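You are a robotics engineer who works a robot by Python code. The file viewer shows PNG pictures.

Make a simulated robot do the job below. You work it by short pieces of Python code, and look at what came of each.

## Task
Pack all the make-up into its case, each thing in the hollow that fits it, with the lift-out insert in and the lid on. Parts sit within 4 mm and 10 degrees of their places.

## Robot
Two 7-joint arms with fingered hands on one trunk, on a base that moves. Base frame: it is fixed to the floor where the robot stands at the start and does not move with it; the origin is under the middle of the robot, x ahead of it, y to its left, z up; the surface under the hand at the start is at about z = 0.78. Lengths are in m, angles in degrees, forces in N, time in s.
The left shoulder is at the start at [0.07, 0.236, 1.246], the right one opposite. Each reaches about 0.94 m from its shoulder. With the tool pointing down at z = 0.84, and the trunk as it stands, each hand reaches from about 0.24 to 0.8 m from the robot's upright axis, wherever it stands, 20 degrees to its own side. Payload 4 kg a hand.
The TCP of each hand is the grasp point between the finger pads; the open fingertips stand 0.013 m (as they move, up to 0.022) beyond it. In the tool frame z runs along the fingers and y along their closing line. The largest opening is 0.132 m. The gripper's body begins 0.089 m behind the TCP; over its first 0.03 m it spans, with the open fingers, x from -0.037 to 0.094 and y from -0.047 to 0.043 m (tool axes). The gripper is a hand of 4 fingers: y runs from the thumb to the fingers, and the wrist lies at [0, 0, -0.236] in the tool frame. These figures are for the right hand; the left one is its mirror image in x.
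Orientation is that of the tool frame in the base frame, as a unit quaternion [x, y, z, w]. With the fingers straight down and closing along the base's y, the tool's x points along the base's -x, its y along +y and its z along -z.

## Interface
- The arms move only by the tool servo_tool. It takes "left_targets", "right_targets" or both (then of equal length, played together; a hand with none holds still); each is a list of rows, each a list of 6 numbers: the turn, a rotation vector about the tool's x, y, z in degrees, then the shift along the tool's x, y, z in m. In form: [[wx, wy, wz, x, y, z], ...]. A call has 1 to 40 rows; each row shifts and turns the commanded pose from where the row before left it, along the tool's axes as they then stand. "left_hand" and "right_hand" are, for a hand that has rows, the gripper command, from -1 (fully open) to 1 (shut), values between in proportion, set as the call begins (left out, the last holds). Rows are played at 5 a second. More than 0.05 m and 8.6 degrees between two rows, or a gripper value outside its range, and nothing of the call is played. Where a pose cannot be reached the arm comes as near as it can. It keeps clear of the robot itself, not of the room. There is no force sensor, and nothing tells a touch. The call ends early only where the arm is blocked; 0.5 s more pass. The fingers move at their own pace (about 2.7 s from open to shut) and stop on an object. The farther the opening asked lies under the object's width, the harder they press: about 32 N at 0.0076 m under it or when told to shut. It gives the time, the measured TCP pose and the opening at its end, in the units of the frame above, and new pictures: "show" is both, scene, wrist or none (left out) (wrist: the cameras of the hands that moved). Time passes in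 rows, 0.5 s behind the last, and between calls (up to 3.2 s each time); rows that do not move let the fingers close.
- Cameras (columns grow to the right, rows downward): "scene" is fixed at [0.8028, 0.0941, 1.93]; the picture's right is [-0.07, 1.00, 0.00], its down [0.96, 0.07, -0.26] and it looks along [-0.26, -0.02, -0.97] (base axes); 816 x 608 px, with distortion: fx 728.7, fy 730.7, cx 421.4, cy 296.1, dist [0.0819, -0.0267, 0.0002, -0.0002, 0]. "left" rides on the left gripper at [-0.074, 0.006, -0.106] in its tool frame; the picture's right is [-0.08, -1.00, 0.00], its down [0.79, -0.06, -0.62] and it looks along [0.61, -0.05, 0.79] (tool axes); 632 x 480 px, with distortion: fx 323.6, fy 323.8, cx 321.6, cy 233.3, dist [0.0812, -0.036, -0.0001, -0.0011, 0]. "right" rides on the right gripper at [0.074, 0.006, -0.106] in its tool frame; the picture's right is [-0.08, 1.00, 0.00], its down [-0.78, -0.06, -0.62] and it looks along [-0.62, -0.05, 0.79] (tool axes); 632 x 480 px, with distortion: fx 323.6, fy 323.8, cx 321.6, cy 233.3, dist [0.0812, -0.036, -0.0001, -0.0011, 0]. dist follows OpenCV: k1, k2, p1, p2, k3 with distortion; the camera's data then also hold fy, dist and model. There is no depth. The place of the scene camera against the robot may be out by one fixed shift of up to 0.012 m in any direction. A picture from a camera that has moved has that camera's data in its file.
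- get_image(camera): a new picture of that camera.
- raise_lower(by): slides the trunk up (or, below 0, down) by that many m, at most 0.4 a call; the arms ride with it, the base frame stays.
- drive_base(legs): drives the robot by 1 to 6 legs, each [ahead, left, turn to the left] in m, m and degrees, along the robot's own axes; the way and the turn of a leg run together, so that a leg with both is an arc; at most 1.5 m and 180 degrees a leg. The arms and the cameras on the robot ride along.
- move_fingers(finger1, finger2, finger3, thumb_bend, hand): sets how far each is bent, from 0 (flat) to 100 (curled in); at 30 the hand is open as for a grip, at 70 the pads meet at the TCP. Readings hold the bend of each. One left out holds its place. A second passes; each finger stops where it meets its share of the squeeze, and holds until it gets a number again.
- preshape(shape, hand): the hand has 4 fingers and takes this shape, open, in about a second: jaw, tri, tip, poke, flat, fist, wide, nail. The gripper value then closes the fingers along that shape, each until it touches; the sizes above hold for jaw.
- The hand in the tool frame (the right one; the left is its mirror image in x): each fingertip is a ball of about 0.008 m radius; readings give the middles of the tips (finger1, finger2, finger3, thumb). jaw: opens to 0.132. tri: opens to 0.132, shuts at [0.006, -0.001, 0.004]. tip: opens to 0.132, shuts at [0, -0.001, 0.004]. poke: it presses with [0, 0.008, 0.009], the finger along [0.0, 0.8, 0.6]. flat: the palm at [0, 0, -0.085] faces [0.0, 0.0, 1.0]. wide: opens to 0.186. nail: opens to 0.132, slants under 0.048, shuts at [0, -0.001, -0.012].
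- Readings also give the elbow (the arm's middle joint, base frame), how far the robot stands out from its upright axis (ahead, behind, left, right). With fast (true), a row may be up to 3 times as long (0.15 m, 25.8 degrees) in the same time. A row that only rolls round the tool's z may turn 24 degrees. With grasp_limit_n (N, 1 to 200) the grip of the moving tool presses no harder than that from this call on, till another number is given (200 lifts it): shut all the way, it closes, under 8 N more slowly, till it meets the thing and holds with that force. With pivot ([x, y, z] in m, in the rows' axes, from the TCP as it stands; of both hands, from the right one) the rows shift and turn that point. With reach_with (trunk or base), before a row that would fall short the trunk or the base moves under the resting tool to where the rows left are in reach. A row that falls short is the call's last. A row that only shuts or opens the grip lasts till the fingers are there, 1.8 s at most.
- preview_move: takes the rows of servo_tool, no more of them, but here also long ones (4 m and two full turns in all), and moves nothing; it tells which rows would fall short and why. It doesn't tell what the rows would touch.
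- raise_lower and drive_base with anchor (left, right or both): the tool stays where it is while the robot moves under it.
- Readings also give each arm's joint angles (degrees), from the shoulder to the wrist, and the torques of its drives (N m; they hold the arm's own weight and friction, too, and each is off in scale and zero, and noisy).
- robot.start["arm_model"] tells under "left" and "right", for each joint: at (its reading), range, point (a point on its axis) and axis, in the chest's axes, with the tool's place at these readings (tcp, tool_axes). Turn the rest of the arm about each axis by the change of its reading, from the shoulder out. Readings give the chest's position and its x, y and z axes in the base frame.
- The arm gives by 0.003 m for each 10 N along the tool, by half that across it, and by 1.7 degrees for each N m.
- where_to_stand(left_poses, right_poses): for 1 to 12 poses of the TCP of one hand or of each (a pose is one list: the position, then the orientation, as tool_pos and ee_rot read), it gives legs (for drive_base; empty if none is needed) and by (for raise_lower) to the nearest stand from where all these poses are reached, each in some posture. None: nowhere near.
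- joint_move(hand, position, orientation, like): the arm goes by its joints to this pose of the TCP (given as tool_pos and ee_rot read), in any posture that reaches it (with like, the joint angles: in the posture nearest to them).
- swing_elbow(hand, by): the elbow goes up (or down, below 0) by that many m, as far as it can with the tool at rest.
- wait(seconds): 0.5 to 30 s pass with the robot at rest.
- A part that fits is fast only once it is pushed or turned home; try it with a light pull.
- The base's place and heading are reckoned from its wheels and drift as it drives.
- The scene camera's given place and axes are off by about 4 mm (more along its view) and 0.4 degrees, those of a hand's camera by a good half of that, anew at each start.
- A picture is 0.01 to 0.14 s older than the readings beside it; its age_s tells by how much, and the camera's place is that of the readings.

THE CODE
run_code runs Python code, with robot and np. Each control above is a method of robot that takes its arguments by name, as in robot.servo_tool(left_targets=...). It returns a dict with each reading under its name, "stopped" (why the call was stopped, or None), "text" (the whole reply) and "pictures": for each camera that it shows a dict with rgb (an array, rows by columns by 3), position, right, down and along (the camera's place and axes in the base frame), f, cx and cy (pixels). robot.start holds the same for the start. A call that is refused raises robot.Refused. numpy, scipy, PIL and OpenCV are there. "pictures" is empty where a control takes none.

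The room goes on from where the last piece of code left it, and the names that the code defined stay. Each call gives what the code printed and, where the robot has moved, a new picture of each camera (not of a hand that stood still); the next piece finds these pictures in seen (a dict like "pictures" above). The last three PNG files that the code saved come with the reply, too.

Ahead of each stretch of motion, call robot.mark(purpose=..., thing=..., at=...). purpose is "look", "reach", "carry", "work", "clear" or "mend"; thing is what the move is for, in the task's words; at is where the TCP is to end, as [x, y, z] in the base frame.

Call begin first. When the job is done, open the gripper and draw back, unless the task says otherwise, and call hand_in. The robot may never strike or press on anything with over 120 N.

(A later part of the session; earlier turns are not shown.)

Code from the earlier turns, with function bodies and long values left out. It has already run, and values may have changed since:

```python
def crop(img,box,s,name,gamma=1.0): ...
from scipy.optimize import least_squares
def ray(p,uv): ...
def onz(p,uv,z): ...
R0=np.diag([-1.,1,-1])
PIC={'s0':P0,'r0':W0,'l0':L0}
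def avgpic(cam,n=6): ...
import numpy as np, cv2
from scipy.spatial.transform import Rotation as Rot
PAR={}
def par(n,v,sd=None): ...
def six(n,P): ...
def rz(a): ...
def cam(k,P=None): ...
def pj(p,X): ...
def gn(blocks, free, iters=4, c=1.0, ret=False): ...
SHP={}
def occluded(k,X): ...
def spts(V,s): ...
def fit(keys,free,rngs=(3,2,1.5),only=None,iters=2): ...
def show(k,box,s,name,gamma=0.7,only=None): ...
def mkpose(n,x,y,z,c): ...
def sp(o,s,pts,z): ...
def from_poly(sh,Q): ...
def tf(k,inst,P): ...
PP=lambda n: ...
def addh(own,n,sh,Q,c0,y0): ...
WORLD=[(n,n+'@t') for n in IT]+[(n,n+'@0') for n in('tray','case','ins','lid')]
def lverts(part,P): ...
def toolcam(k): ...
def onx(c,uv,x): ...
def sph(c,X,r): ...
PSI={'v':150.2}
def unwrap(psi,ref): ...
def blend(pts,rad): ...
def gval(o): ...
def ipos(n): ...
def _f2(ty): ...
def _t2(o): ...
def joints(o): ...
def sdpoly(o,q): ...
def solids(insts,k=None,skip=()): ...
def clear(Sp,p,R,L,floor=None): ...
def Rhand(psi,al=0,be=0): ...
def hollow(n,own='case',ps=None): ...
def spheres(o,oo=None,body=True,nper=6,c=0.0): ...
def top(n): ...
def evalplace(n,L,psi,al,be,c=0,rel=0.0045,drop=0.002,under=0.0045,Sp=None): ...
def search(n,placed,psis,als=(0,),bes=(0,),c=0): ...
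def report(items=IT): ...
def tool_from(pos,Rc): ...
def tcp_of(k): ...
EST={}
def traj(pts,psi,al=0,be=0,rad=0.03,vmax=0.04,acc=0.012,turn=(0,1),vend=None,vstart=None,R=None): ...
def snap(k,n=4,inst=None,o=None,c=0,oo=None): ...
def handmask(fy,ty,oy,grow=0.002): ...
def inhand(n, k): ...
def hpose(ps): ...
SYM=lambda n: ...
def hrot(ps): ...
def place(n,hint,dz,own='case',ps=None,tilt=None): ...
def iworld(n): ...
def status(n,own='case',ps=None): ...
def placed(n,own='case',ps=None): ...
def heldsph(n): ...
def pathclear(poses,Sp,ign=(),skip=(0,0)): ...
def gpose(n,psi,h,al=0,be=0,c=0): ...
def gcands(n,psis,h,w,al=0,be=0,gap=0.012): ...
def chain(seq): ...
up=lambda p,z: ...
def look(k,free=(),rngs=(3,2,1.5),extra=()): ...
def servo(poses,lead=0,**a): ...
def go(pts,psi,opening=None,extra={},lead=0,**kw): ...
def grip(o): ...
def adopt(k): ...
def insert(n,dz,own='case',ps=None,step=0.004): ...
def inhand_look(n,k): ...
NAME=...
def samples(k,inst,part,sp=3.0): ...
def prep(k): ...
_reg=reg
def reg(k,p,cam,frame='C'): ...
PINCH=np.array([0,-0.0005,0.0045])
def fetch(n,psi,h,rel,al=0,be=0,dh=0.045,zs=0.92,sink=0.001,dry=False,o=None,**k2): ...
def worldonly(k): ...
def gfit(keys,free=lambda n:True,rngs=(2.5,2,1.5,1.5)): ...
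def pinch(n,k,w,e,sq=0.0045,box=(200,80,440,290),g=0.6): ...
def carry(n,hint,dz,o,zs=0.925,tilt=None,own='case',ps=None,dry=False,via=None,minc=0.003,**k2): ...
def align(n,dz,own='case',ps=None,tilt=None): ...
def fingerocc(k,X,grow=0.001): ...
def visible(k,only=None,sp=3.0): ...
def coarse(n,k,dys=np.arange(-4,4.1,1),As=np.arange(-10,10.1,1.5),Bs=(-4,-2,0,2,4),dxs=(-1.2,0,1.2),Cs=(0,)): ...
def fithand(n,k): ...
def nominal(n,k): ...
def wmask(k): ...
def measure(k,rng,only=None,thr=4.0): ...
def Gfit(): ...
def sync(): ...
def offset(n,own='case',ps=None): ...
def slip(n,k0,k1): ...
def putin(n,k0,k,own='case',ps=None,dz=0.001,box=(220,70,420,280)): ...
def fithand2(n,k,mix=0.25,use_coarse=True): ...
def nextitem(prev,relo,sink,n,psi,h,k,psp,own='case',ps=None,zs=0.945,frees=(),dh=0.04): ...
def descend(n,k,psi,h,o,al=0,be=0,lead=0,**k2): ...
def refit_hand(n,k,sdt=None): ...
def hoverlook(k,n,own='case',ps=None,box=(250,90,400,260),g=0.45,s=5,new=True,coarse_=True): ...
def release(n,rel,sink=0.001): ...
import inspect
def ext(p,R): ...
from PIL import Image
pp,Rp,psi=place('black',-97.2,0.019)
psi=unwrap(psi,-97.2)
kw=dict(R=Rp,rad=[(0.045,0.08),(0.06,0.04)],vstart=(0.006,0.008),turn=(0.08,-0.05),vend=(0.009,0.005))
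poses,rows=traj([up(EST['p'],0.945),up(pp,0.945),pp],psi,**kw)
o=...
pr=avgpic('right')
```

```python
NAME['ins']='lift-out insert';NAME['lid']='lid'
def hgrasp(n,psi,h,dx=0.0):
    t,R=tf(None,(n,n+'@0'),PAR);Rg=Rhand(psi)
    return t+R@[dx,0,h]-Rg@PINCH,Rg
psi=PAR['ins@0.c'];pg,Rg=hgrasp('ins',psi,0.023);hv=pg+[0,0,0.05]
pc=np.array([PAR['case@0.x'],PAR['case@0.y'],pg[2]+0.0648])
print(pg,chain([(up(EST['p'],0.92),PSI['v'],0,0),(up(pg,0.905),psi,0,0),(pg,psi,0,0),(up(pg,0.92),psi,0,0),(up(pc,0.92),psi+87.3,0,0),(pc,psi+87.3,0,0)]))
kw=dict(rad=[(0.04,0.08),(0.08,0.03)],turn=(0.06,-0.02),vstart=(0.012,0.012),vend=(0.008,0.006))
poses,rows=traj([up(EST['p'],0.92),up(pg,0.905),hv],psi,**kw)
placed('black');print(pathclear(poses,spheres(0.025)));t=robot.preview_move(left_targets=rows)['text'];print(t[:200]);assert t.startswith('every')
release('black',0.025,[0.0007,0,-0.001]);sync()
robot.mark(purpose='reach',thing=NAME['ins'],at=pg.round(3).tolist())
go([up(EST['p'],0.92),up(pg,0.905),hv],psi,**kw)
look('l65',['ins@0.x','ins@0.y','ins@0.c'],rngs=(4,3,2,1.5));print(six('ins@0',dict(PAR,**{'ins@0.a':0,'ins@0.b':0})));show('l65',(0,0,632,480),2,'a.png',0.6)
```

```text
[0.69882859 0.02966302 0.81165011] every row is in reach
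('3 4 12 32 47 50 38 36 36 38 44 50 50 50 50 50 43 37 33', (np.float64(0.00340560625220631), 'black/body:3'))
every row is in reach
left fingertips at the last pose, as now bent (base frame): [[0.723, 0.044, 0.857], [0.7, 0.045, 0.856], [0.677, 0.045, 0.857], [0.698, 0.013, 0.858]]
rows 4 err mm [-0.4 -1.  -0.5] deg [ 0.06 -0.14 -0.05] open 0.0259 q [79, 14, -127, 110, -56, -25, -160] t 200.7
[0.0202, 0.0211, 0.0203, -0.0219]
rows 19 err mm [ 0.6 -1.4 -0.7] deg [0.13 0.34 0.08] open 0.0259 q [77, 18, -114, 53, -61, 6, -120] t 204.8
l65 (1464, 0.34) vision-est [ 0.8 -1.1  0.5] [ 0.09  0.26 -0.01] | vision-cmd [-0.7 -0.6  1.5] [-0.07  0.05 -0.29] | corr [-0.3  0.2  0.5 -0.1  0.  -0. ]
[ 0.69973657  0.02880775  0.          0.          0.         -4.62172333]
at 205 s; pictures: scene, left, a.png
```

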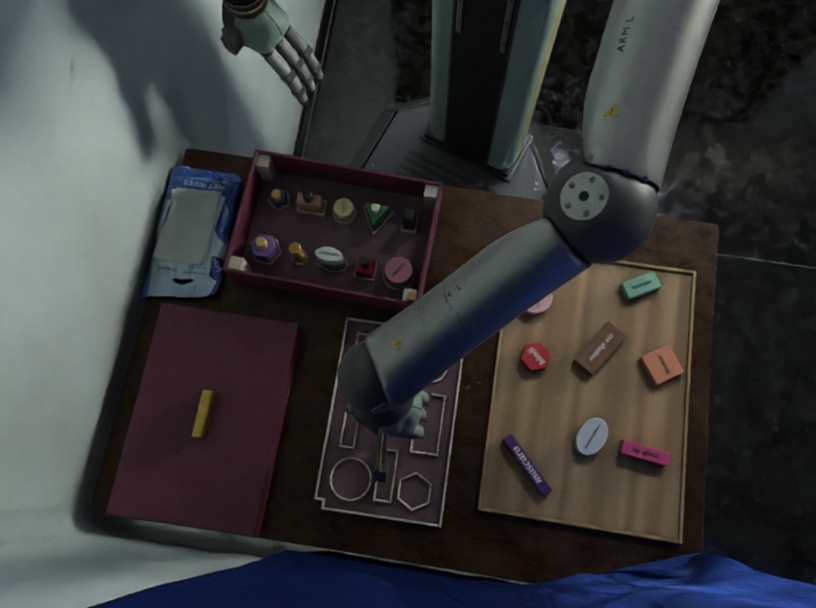

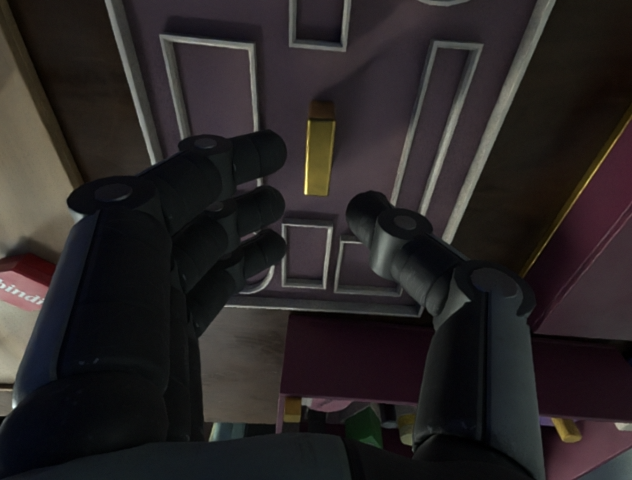

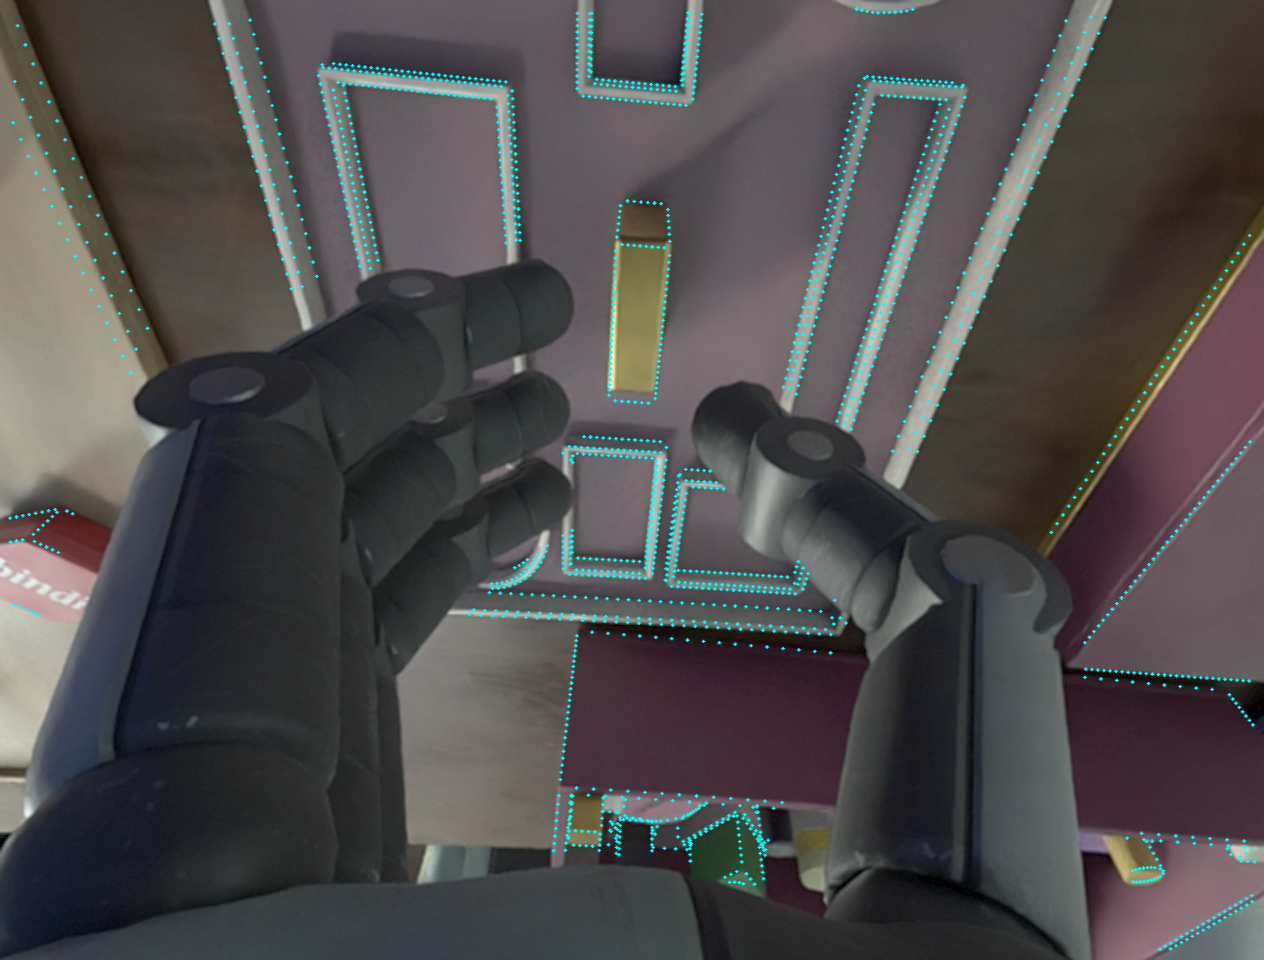

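```python
FL=['orange','hair','oval','masc','eye','powder','gloss','bindi']
def isins(n):return n.startswith('ins') or any(n.startswith('H'+f) for f in FL)
def insrep():
    print({k:round(float(v)*(1 if k.endswith('.c') else 1000),2) for k,v in PAR.items() if k.startswith('ins')})
    for f in FL:print(f,{k[len(f)+1:]:round(float(v)*(1 if k.endswith('.c') else 1000),1) for k,v in PAR.items() if k.startswith('H'+f)},{k[len(f):]:round(float(v)*1000,1) for k,v in PAR.items() if k.startswith(f+':')})
cnt={k:sum(len(v[4]) for v in visible(k,['ins@0'])) for k in PIC if any(i[1]=='ins@0' for i in PIC[k].get('inst',[]))}
print({k:v for k,v in cnt.items() if v>100})
insrep()
KI=[k for k,v in cnt.items() if v>150]
sd,n_,m_=gfit(KI,lambda n:(isins(n) and not n.endswith('@0.z')) or n.startswith('l65.'));print(n_,m_);insrep();adopt('l65')
psi=PAR['ins@0.c'];pg,Rg=hgrasp('ins',psi,0.023)
r=go([up(pg,EST['p'][2]-0.012),pg],psi,rad=0.008,acc=0.007,vend=(0.006,0.005))
look('l66',[]);e=EST['R'].T@(tf(None,('ins','ins@0'),PAR)[0]+[0,0,0.023]-EST['p'])-PINCH;print('pinch off',(e*1000).round(1),np.array(r['left_fingertips']).round(4).tolist());show('l66',(0,0,632,480),2,'a.png',0.6)
```

```text
{'r0': 1313, 'r2': 173, 's1': 1404, 'l3': 1302, 's2': 1404, 'l4': 1230, 's3': 1404, 'l5': 573, 'l6': 546, 'l7': 819, 'l8': 604, 'l9': 355, 'l10': 876, 'l11': 777, 'l12': 731, 'l21': 382, 'l22': 382, 'l23': 147, 'l24': 138, 'l25': 138, 'l32': 171, 'l33': 195, 'l34': 147, 'l35': 176, 'l38': 446, 'l39': 386, 'l40': 319, 'l41': 380, 'l47': 860, 'l48': 498, 'l49': 479, 'l53': 480, 'l54': 117, 'l55': 114, 'l59': 753, 'l60': 317, 'l61': 313, 'l65': 1263}
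{'ins@0.x': 699.74, 'ins@0.y': 28.81, 'ins@0.z': 0.0, 'ins@0.c': -4.62, 'ins:a1': 143.38, 'ins:b1': 93.46, 'ins:t': 3.11, 'ins:h': 10.02, 'ins:zf': 0.4, 'ins:hr': 6.47, 'ins:tr': 2.7, 'ins:ha': 21.42, 'ins:hb': 6.34, 'ins:hh': 33.88}
orange {'.x': -98.0, '.y': -47.7, '.c': 0.0, ':a1': 25.3} {':a1': 24.0, ':hb': 14.7}
hair {'.x': -90.2, '.y': 4.1, '.c': 0.0, ':a1': 29.2, ':b1': 15.1} {':a1': 28.0, ':hb': 15.5, ':b1': 13.9}
oval {'.x': -98.2, '.y': 52.0, '.c': 0.0, ':a1': 32.2, ':b1': 21.9} {':a1': 30.8, ':hb': 13.9, ':b1': 20.9}
masc {'.x': -0.0, '.y': -61.9, '.c': -0.0, ':a1': 51.1, ':b1': 9.1} {':a1': 49.8, ':hb': 14.7, ':b1': 6.4}
eye {'.x': -0.1, '.y': 56.1, '.c': 0.0, ':a1': 43.6, ':b1': 19.0} {':a1': 42.1, ':hb': 14.6, ':b1': 18.0}
powder {'.x': 97.9, '.y': -47.9, '.c': 0.0, ':a1': 28.9} {':a1': 27.8, ':hb': 15.8}
gloss {'.x': 85.0, '.y': 4.0, '.c': 0.0, ':a1': 36.4, ':b1': 11.1} {':a1': 35.0, ':hb': 19.1, ':b1': 9.6}
bindi {'.x': 101.9, '.y': 50.0, '.c': 0.0, ':a1': 21.9} {':a1': 20.8, ':hb': 15.7}
47793 0.33
{'ins@0.x': 698.85, 'ins@0.y': 29.14, 'ins@0.z': 0.0, 'ins@0.c': -4.53, 'ins:a1': 143.48, 'ins:b1': 93.54, 'ins:t': 2.95, 'ins:h': 10.02, 'ins:zf': 0.41, 'ins:hr': 6.41, 'ins:tr': 2.83, 'ins:ha': 21.17, 'ins:hb': 6.54, 'ins:hh': 34.21}
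orange {'.x': -98.1, '.y': -47.7, '.c': 0.0, ':a1': 25.3} {':a1': 24.0, ':hb': 14.7}
hair {'.x': -90.3, '.y': 4.1, '.c': 0.0, ':a1': 29.1, ':b1': 15.0} {':a1': 28.0, ':hb': 15.5, ':b1': 13.9}
oval {'.x': -98.3, '.y': 52.0, '.c': 0.0, ':a1': 31.9, ':b1': 21.9} {':a1': 30.8, ':hb': 13.9, ':b1': 20.9}
masc {'.x': -0.1, '.y': -61.8, '.c': -0.0, ':a1': 51.0, ':b1': 9.1} {':a1': 49.8, ':hb': 14.7, ':b1': 6.4}
eye {'.x': -0.2, '.y': 56.0, '.c': -0.0, ':a1': 43.6, ':b1': 19.0} {':a1': 42.1, ':hb': 14.6, ':b1': 18.0}
powder {'.x': 97.8, '.y': -47.9, '.c': 0.0, ':a1': 28.7} {':a1': 27.8, ':hb': 15.8}
gloss {'.x': 85.0, '.y': 4.0, '.c': 0.0, ':a1': 36.0, ':b1': 10.9} {':a1': 35.0, ':hb': 19.1, ':b1': 9.6}
bindi {'.x': 101.9, '.y': 50.0, '.c': 0.0, ':a1': 21.9} {':a1': 20.8, ':hb': 15.7}
vision-est [-0.1 -0.8  0.4] [0.14 0.26 0.05] | vision-cmd [-1.6 -0.3  1.4] [-0.02  0.05 -0.23] | corr [-0.6  0.9  1.2 -0.1  0.   0. ]
rows 6 err mm [ 1.2  1.6 -2.1] deg [ 0.12  0.22 -0.05] open 0.0259 q [72, 12, -116, 42, -56, 9, -124] t 206.5
l66 (1366, 0.39) vision-est [-0.1  0.6 -1.4] [ 0.14  0.14 -0.02] | vision-cmd [-1.8  0.2 -0. ] [ 0.12  0.19 -0.25] | corr [ 0.9 -0.4  1.7 -0.  -0.   0. ]
pinch off [-0.2 -0.6 -1.4] [[-0.0224, 0.0202, 0.0044], [0.0002, 0.0211, 0.0049], [0.0227, 0.0203, 0.0048], [0.0001, -0.0219, 0.0025]]
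at 206 s; pictures: scene, left, a.png
```

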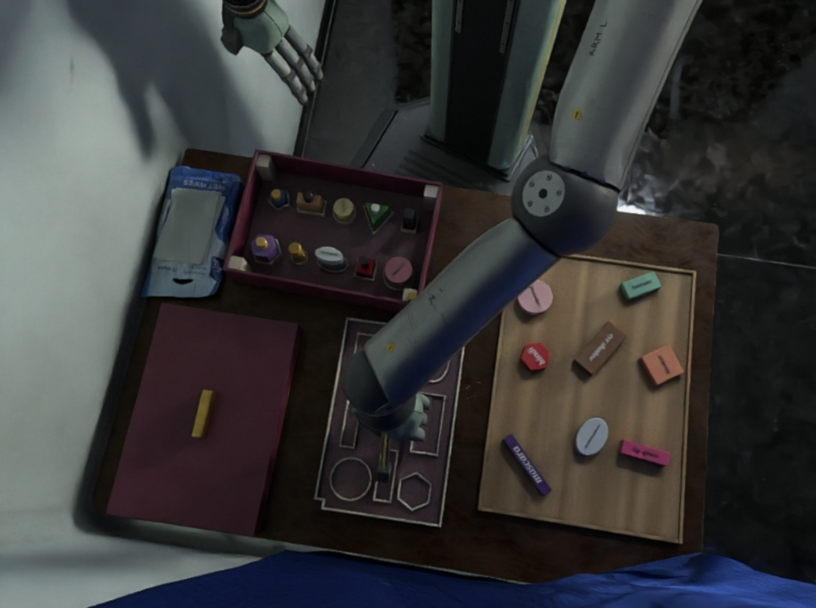

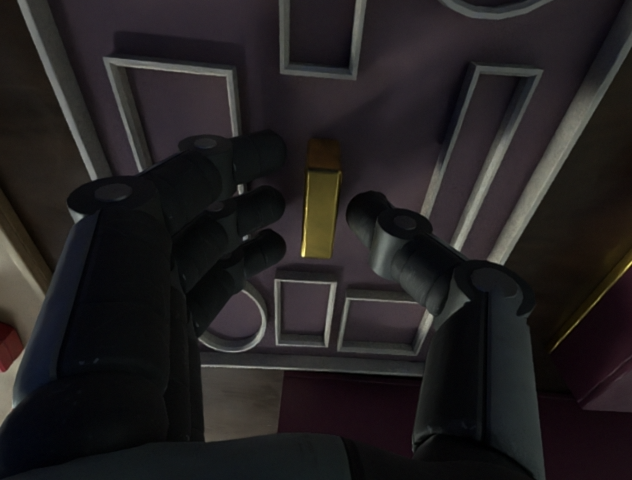

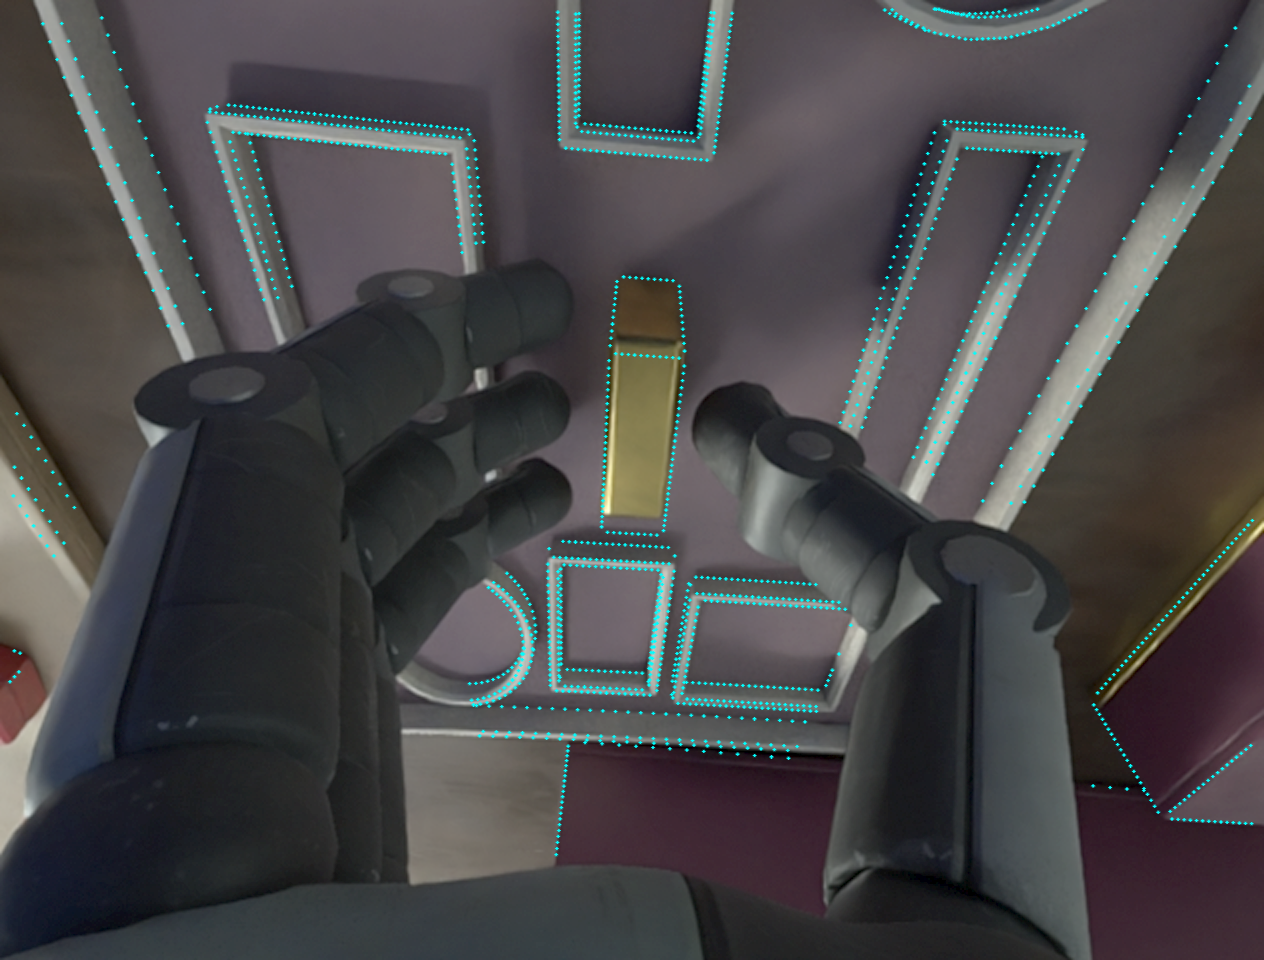

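```python
PAR['ins:hh']=0.030
sd,n_,m_=gfit(['l65','l66'],lambda n:n in('ins:hh','ins:ha','ins:hb'),rngs=(4,3,2,1.5));print(n_,m_,[round(PAR[k]*1000,2) for k in('ins:hh','ins:ha','ins:hb')])
sd,n_,m_=gfit(KI+['l66'],lambda n:(isins(n) and not n.endswith('@0.z') and n not in('ins:hh','ins:ha','ins:hb')) or n.startswith('l65.') or n.startswith('l66.'),rngs=(2,1.5));print(n_,m_);insrep();adopt('l66')
show('l66',(150,0,600,400),2.5,'a.png',0.55)
crop(PIC['l65']['rgb'],(230,280,450,440),5,'b.png',0.5)
```

```text
2859 0.37 [np.float64(29.04), np.float64(20.72), np.float64(6.47)]
49244 0.33
{'ins@0.x': 698.86, 'ins@0.y': 29.16, 'ins@0.z': 0.0, 'ins@0.c': -4.53, 'ins:a1': 143.51, 'ins:b1': 93.58, 'ins:t': 2.9, 'ins:h': 10.04, 'ins:zf': 0.41, 'ins:hr': 6.42, 'ins:tr': 2.8, 'ins:ha': 20.72, 'ins:hb': 6.47, 'ins:hh': 29.04}
orange {'.x': -98.1, '.y': -47.7, '.c': 0.0, ':a1': 25.3} {':a1': 24.0, ':hb': 14.7}
hair {'.x': -90.2, '.y': 4.1, '.c': 0.0, ':a1': 29.2, ':b1': 15.0} {':a1': 28.0, ':hb': 15.5, ':b1': 13.9}
oval {'.x': -98.3, '.y': 52.0, '.c': 0.0, ':a1': 32.0, ':b1': 21.9} {':a1': 30.8, ':hb': 13.9, ':b1': 20.9}
masc {'.x': -0.1, '.y': -61.8, '.c': -0.1, ':a1': 51.0, ':b1': 9.2} {':a1': 49.8, ':hb': 14.7, ':b1': 6.4}
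eye {'.x': -0.2, '.y': 56.0, '.c': -0.0, ':a1': 43.6, ':b1': 19.1} {':a1': 42.1, ':hb': 14.6, ':b1': 18.0}
powder {'.x': 97.8, '.y': -48.0, '.c': 0.0, ':a1': 28.8} {':a1': 27.8, ':hb': 15.8}
gloss {'.x': 85.0, '.y': 4.0, '.c': 0.0, ':a1': 36.0, ':b1': 10.9} {':a1': 35.0, ':hb': 19.1, ':b1': 9.6}
bindi {'.x': 101.8, '.y': 50.0, '.c': 0.0, ':a1': 21.9} {':a1': 20.8, ':hb': 15.7}
vision-est [-0.2  0.6 -1.4] [ 0.13  0.14 -0.02] | vision-cmd [-1.8  0.2 -0. ] [ 0.1   0.19 -0.25] | corr [ 0.9 -0.4  1.7 -0.  -0.   0. ]
at 206 s; pictures: a.png, b.png
```

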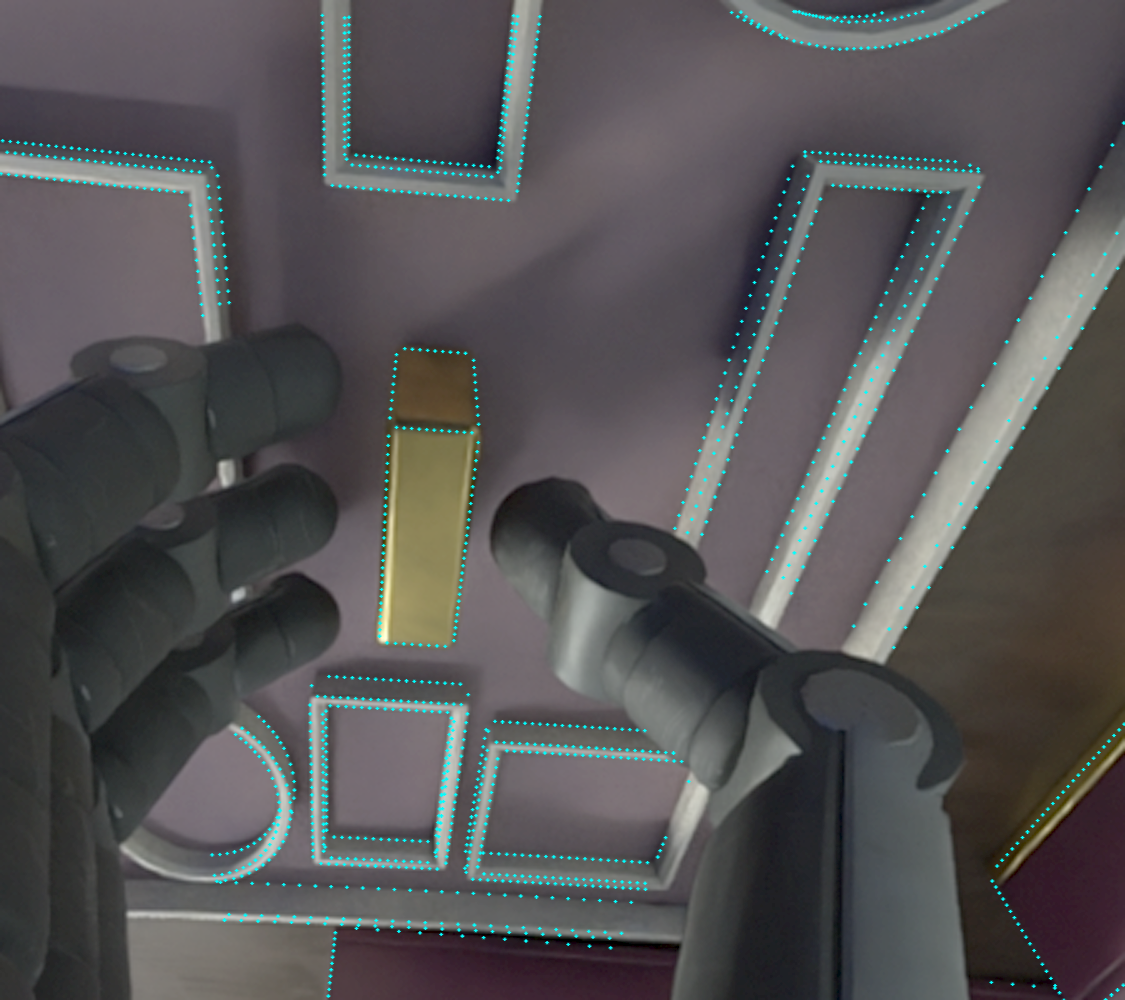

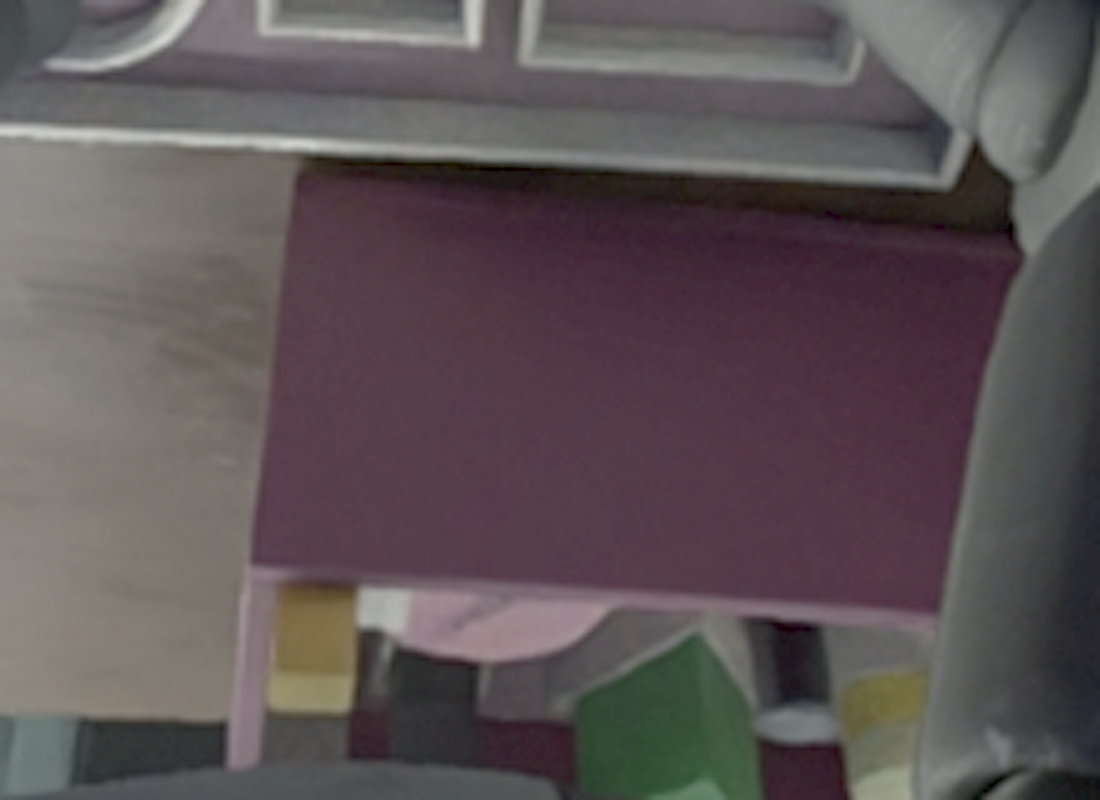

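```python
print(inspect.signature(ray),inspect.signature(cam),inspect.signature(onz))
def pxray(k,uv):
    c=cam(k,PAR)
    X=np.array([[0.,0,0]])
    # numeric inverse of pj on a horizontal plane
    def on(z,x0):
        s=least_squares(lambda v:pj(c,np.array([[v[0],v[1],z]]))[0]-uv,x0);return np.r_[s.x,z]
    p=tcp_of(k)[0];a=on(0.78,p[:2]);b=on(0.83,p[:2]);return a,(b-a)/0.05
tc,Rc=tf(None,('case','case@0'),PAR)
for uv in ((230+300/5-0.4,280+170/5-0.4),(230+700/5-0.4,280+207/5-0.4),(230+1000/5-0.4,280+236/5-0.4),(230+600/5-0.4,280+588/5-0.4)):
    a,d=pxray('l65',np.array(uv));al_=Rc.T@(a-tc);dl=Rc.T@d;s=(0.1025-al_[0])/dl[0];print(uv,(a+s*d).round(4),(al_+s*dl).round(4))
print(PAR['Z0'],PAR['ZT'])
pr=avgpic('scene');crop(pr['rgb'],(300,440,460,540),7,'a.png',0.6)
```

```text
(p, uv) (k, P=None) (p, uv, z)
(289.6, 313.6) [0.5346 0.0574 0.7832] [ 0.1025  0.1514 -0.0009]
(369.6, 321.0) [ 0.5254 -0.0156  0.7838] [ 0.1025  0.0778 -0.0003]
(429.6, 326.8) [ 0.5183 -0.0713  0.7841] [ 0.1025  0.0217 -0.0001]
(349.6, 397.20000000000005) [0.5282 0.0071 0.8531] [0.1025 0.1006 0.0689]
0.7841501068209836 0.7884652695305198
at 206 s; pictures: a.png
```

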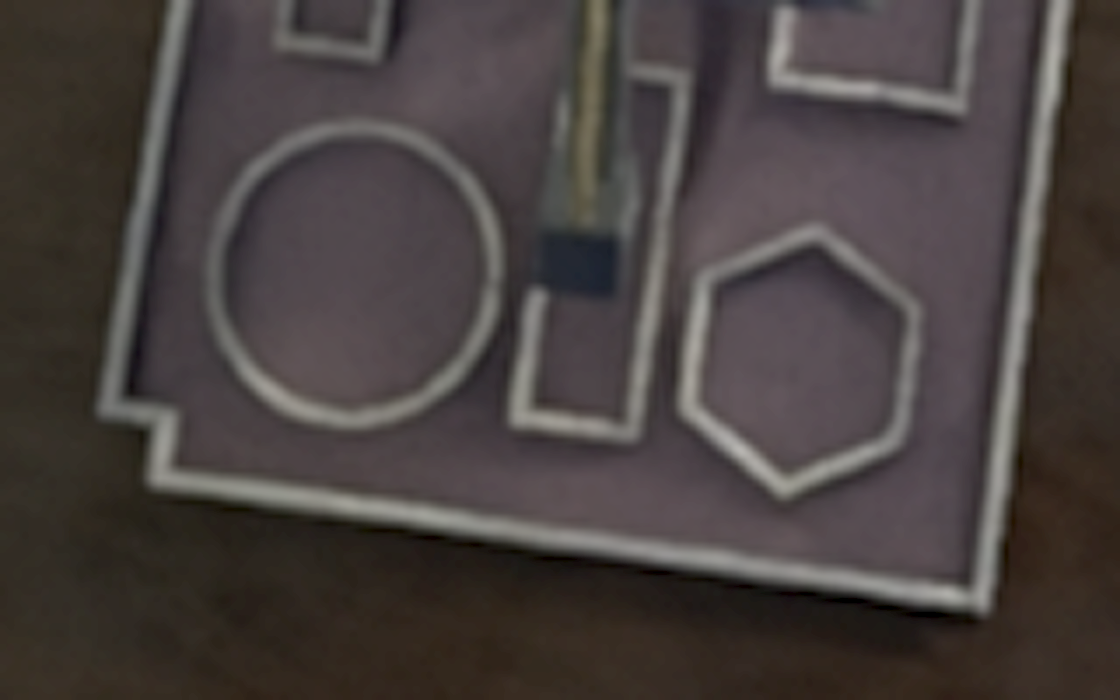

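```python
def inhand2(n,k,src):
    hp,hR=tcp_of(k);H=hR@R0.T;t,R=tf(None,(n,src),PAR);tl=H.T@(t-hp);Rl=H.T@R
    yw=np.degrees(np.arctan2(Rl[1,0],Rl[0,0]));e=Rot.from_matrix(Rl@rz(-yw)).as_rotvec(degrees=True)
    ps=n+'@h';mkpose(ps,*tl,yw);par(ps+'.a',e[0],10);par(ps+'.b',e[1],10);return ps
pg,Rg=hgrasp('ins',PAR['ins@0.c'],0.0186)
d=pg-EST['p'];print((d*1000).round(1))
r=servo([(EST['p']+d*f,Rg) for f in(0.6,1,1,1,1,1)],left_hand=gval(0.0129-0.0045));print(np.array(r['left_fingertips']).round(4).tolist())
look('l67',[]);inhand2('ins','l67','ins@0');print(hpose('ins@h'));show('l67',(0,0,632,480),2,'a.png',0.6)
```

```text
[ 0.2 -0.6 -3. ]
rows 6 err mm [ 0.2 -0.2 -1.1] deg [-0.25 -0.45 -0.05] open 0.0137 q [71, 13, -116, 42, -55, 8, -123] t 208.2
[[-0.0238, 0.0137, 0.0042], [0.0001, 0.0128, 0.0044], [0.0227, 0.0129, 0.0054], [-0.0001, -0.014, 0.0014]]
l67 (1133, 0.44) vision-est [ 1.4 -1.   0.1] [-0.28 -0.22 -0.09] | vision-cmd [-0.4 -0.8  0. ] [-0.18 -0.03 -0.34] | corr [ 1.  -0.1  0.9  0.1  0.  -0. ]
[ -1.55   0.54 -23.17   0.27   0.24   0.09]
at 208 s; pictures: scene, left, a.png
```

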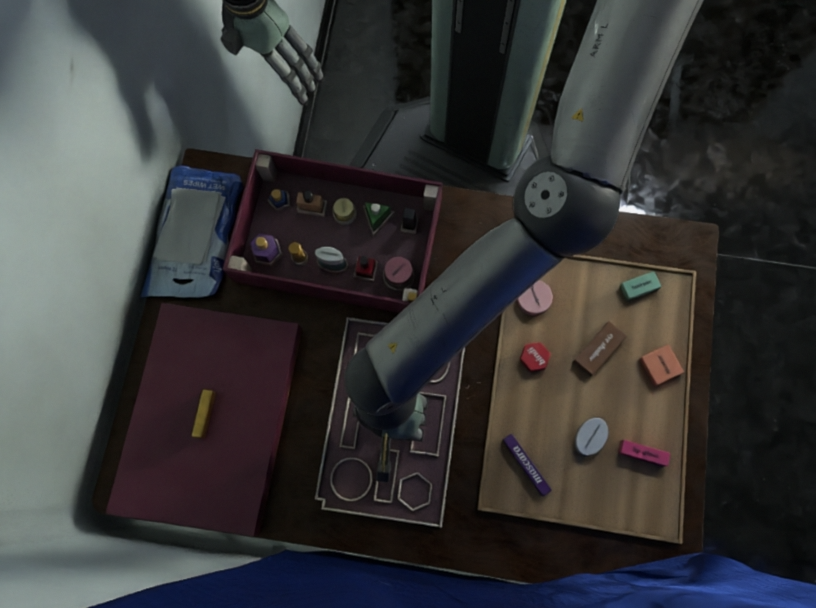

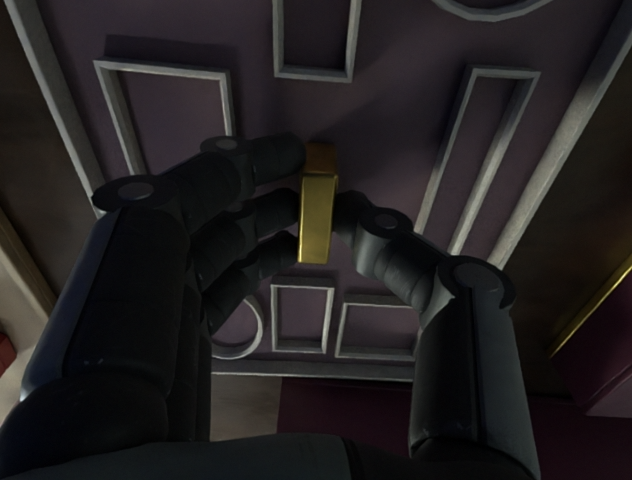

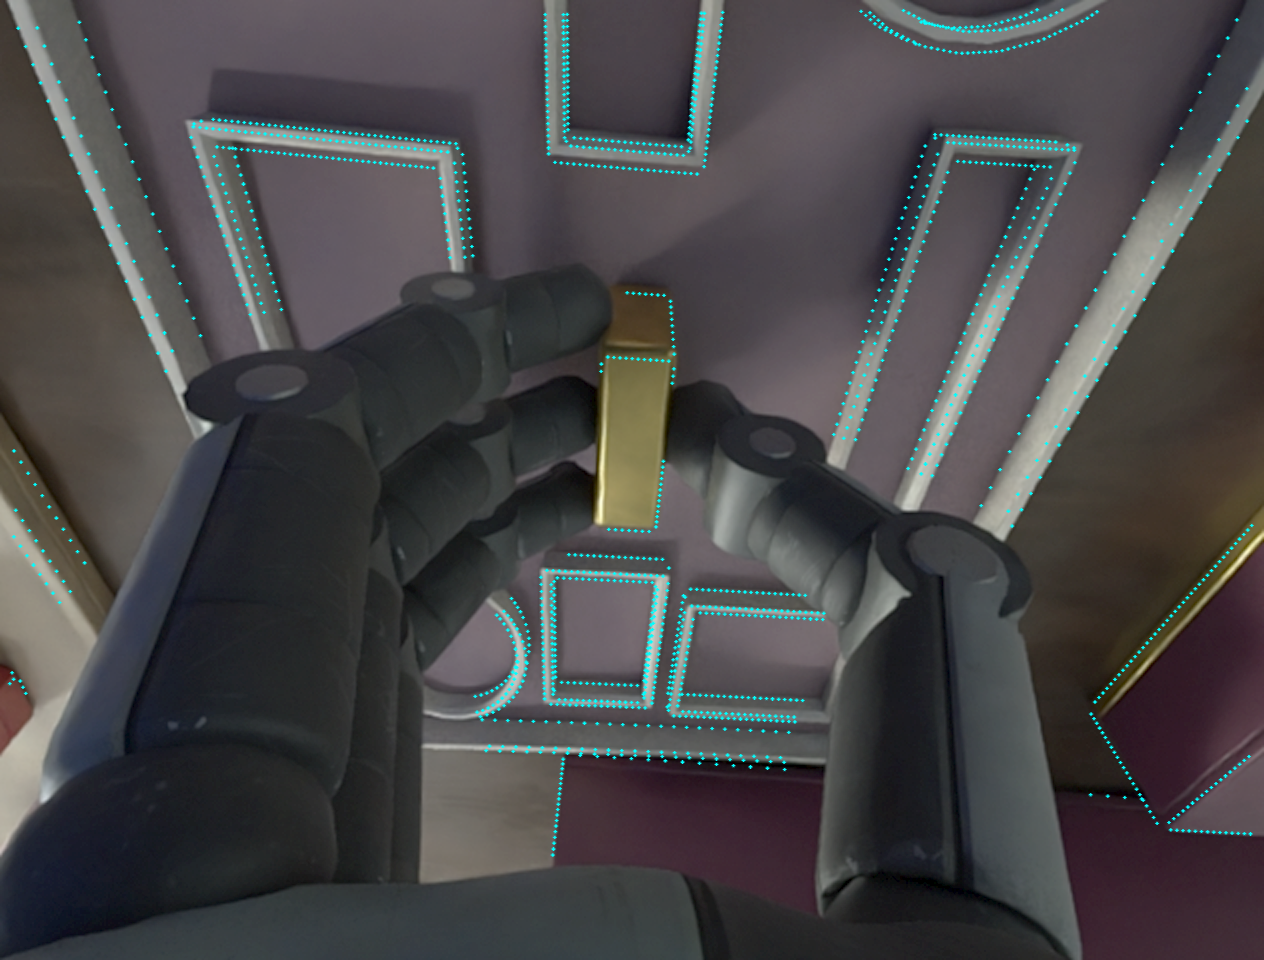

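```python
def chroma(k,mix=0.1,gain=900,sg=0.7):
    p=PIC[k];p.setdefault('img0',p['img']);f=cv2.GaussianBlur(p['rgbf'],(0,0),sg)+4
    p['img']=(gain*f/f.sum(2,keepdims=True)+mix*p['img0']).astype(np.float32)
def unchroma(k):PIC[k]['img']=PIC[k].get('img0',PIC[k]['img'])
chroma('l67');g=PIC['l67']['img'][...,1];lo,hi=np.percentile(g,[2,98]);Image.fromarray(np.clip((g-lo)/(hi-lo)*255,0,255).astype(np.uint8)).resize((1264,960),Image.BICUBIC).save('b.png')
for k in('l65','l66','l67'):
    chroma(k);print(k,fit([k],lambda m:m.startswith(k+'.'),rngs=(5,4,3,2,1.5),only=['ins@0'])[1:],(six(k,PAR)*[1e3,1e3,1e3,1,1,1]).round(2))
show('l67',(60,0,632,400),2.2,'a.png',0.6)
```

```text
l65 (852, 0.47) [-0.79  0.05  1.62  0.01  0.03 -0.02]
l66 (1112, 0.5) [ 0.87 -0.71  1.98 -0.01 -0.02 -0.01]
l67 (1045, 0.48) [ 0.79  0.61  2.07 -0.01 -0.   -0.04]
at 208 s; pictures: b.png, a.png
```

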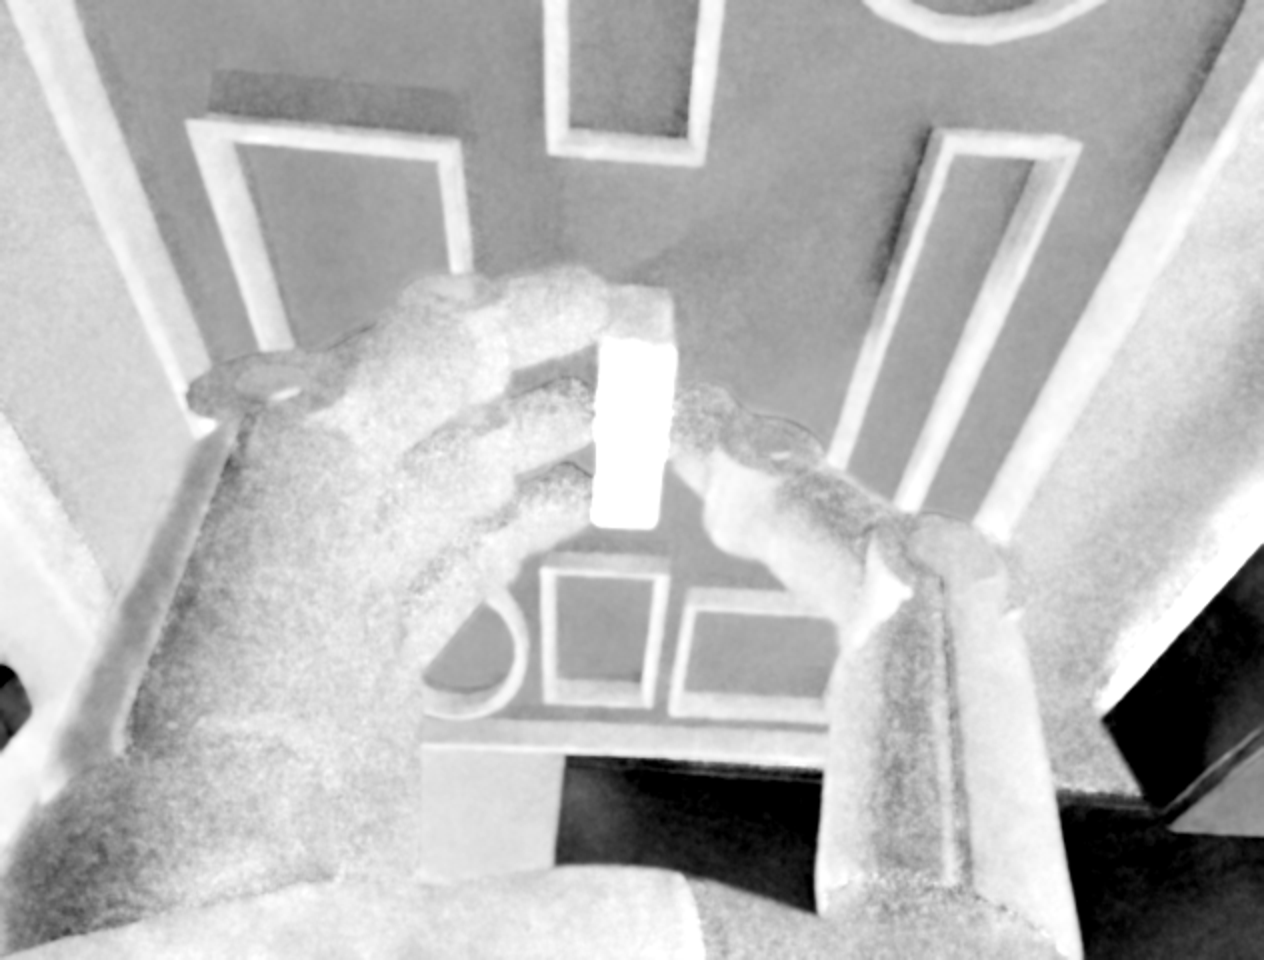

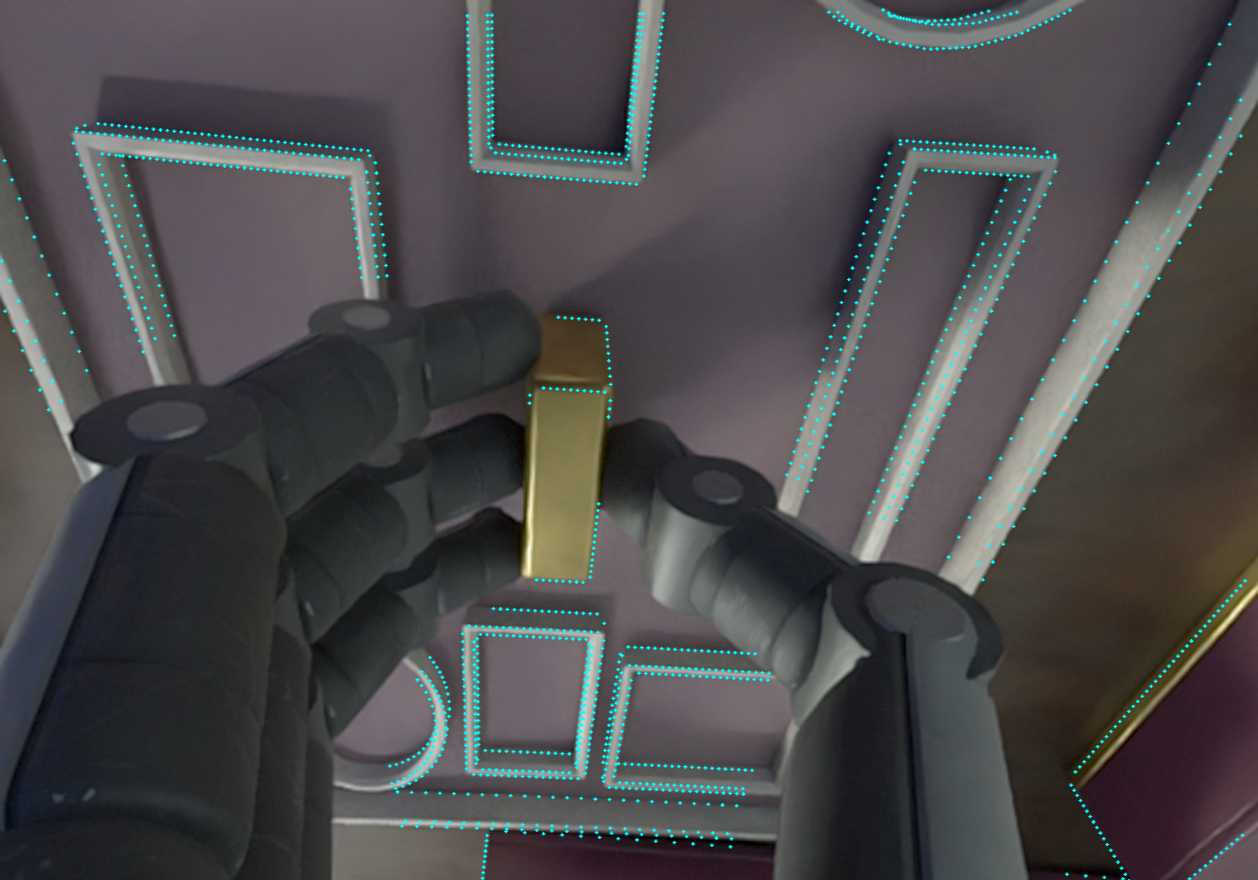

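```python
for k in KI+['l66']:
    if PIC[k]['cam']=='left' and cnt.get(k,1000)>700:chroma(k)
KJ=[k for k in KI+['l66'] if 'img0' in PIC[k]];print(KJ)
P0=dict(PAR)
sd,n_,m_=gfit(['l65','l66','s1'],lambda n:(isins(n) and not n.startswith('ins@') and n not in('ins:hh','ins:ha','ins:hb')) or n.startswith('l65.') or n.startswith('l66.'),rngs=(2.5,2,1.5));print(n_,m_);insrep()
for k in KJ:
    if k not in('l65','l66'):unchroma(k)
adopt('l67');inhand2('ins','l67','ins@0');print(hpose('ins@h'))
WORLD.remove(('ins','ins@0'));WORLD.append(('ins','ins@h'));PIC['l67']['inst']=list(WORLD)
print(fit(['l67'],lambda m:m.startswith('ins@h'),rngs=(4,3,2,1.5),only=['ins@h'])[1:],hpose('ins@h'))
show('l67',(60,0,632,400),2.2,'a.png',0.6);show('l66',(60,0,632,400),2.2,'b.png',0.6)
```

```text
['l3', 'l4', 'l7', 'l10', 'l11', 'l12', 'l47', 'l59', 'l65', 'l66']
6549 0.31
{'ins@0.x': 698.86, 'ins@0.y': 29.16, 'ins@0.z': 0.0, 'ins@0.c': -4.53, 'ins:a1': 143.59, 'ins:b1': 93.39, 'ins:t': 3.37, 'ins:h': 9.85, 'ins:zf': -0.25, 'ins:hr': 6.96, 'ins:tr': 3.21, 'ins:ha': 20.72, 'ins:hb': 6.47, 'ins:hh': 29.04, 'ins@h.x': -1.55, 'ins@h.y': 0.54, 'ins@h.z': -23.17, 'ins@h.c': 0.09, 'ins@h.a': 266.38, 'ins@h.b': 243.61}
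orange {'.x': -97.9, '.y': -48.0, '.c': -0.0, ':a1': 24.9} {':a1': 24.0, ':hb': 14.7}
hair {'.x': -90.0, '.y': 4.1, '.c': 0.0, ':a1': 29.1, ':b1': 14.9} {':a1': 28.0, ':hb': 15.5, ':b1': 13.9}
oval {'.x': -98.0, '.y': 52.0, '.c': 0.0, ':a1': 31.6, ':b1': 21.7} {':a1': 30.8, ':hb': 13.9, ':b1': 20.9}
masc {'.x': 0.0, '.y': -61.9, '.c': -0.0, ':a1': 50.8, ':b1': 8.9} {':a1': 49.8, ':hb': 14.7, ':b1': 6.4}
eye {'.x': -0.0, '.y': 56.0, '.c': -0.0, ':a1': 43.4, ':b1': 18.8} {':a1': 42.1, ':hb': 14.6, ':b1': 18.0}
powder {'.x': 98.0, '.y': -48.0, '.c': 0.0, ':a1': 28.5} {':a1': 27.8, ':hb': 15.8}
gloss {'.x': 85.0, '.y': 4.0, '.c': 0.0, ':a1': 35.6, ':b1': 10.7} {':a1': 35.0, ':hb': 19.1, ':b1': 9.6}
bindi {'.x': 101.9, '.y': 50.0, '.c': 0.0, ':a1': 21.6} {':a1': 20.8, ':hb': 15.7}
vision-est [ 0.2 -0.9 -0.5] [-0.33 -0.29 -0.07] | vision-cmd [-1.6 -0.7 -0.5] [-0.23 -0.1  -0.32] | corr [ 0.8  0.6  2.1 -0.  -0.  -0. ]
[ -0.37   0.53 -22.61   0.31   0.32   0.07]
(1096, 0.38) [ -0.54   0.56 -22.67   0.26   0.48   0.1 ]
at 208 s; pictures: a.png, b.png
```

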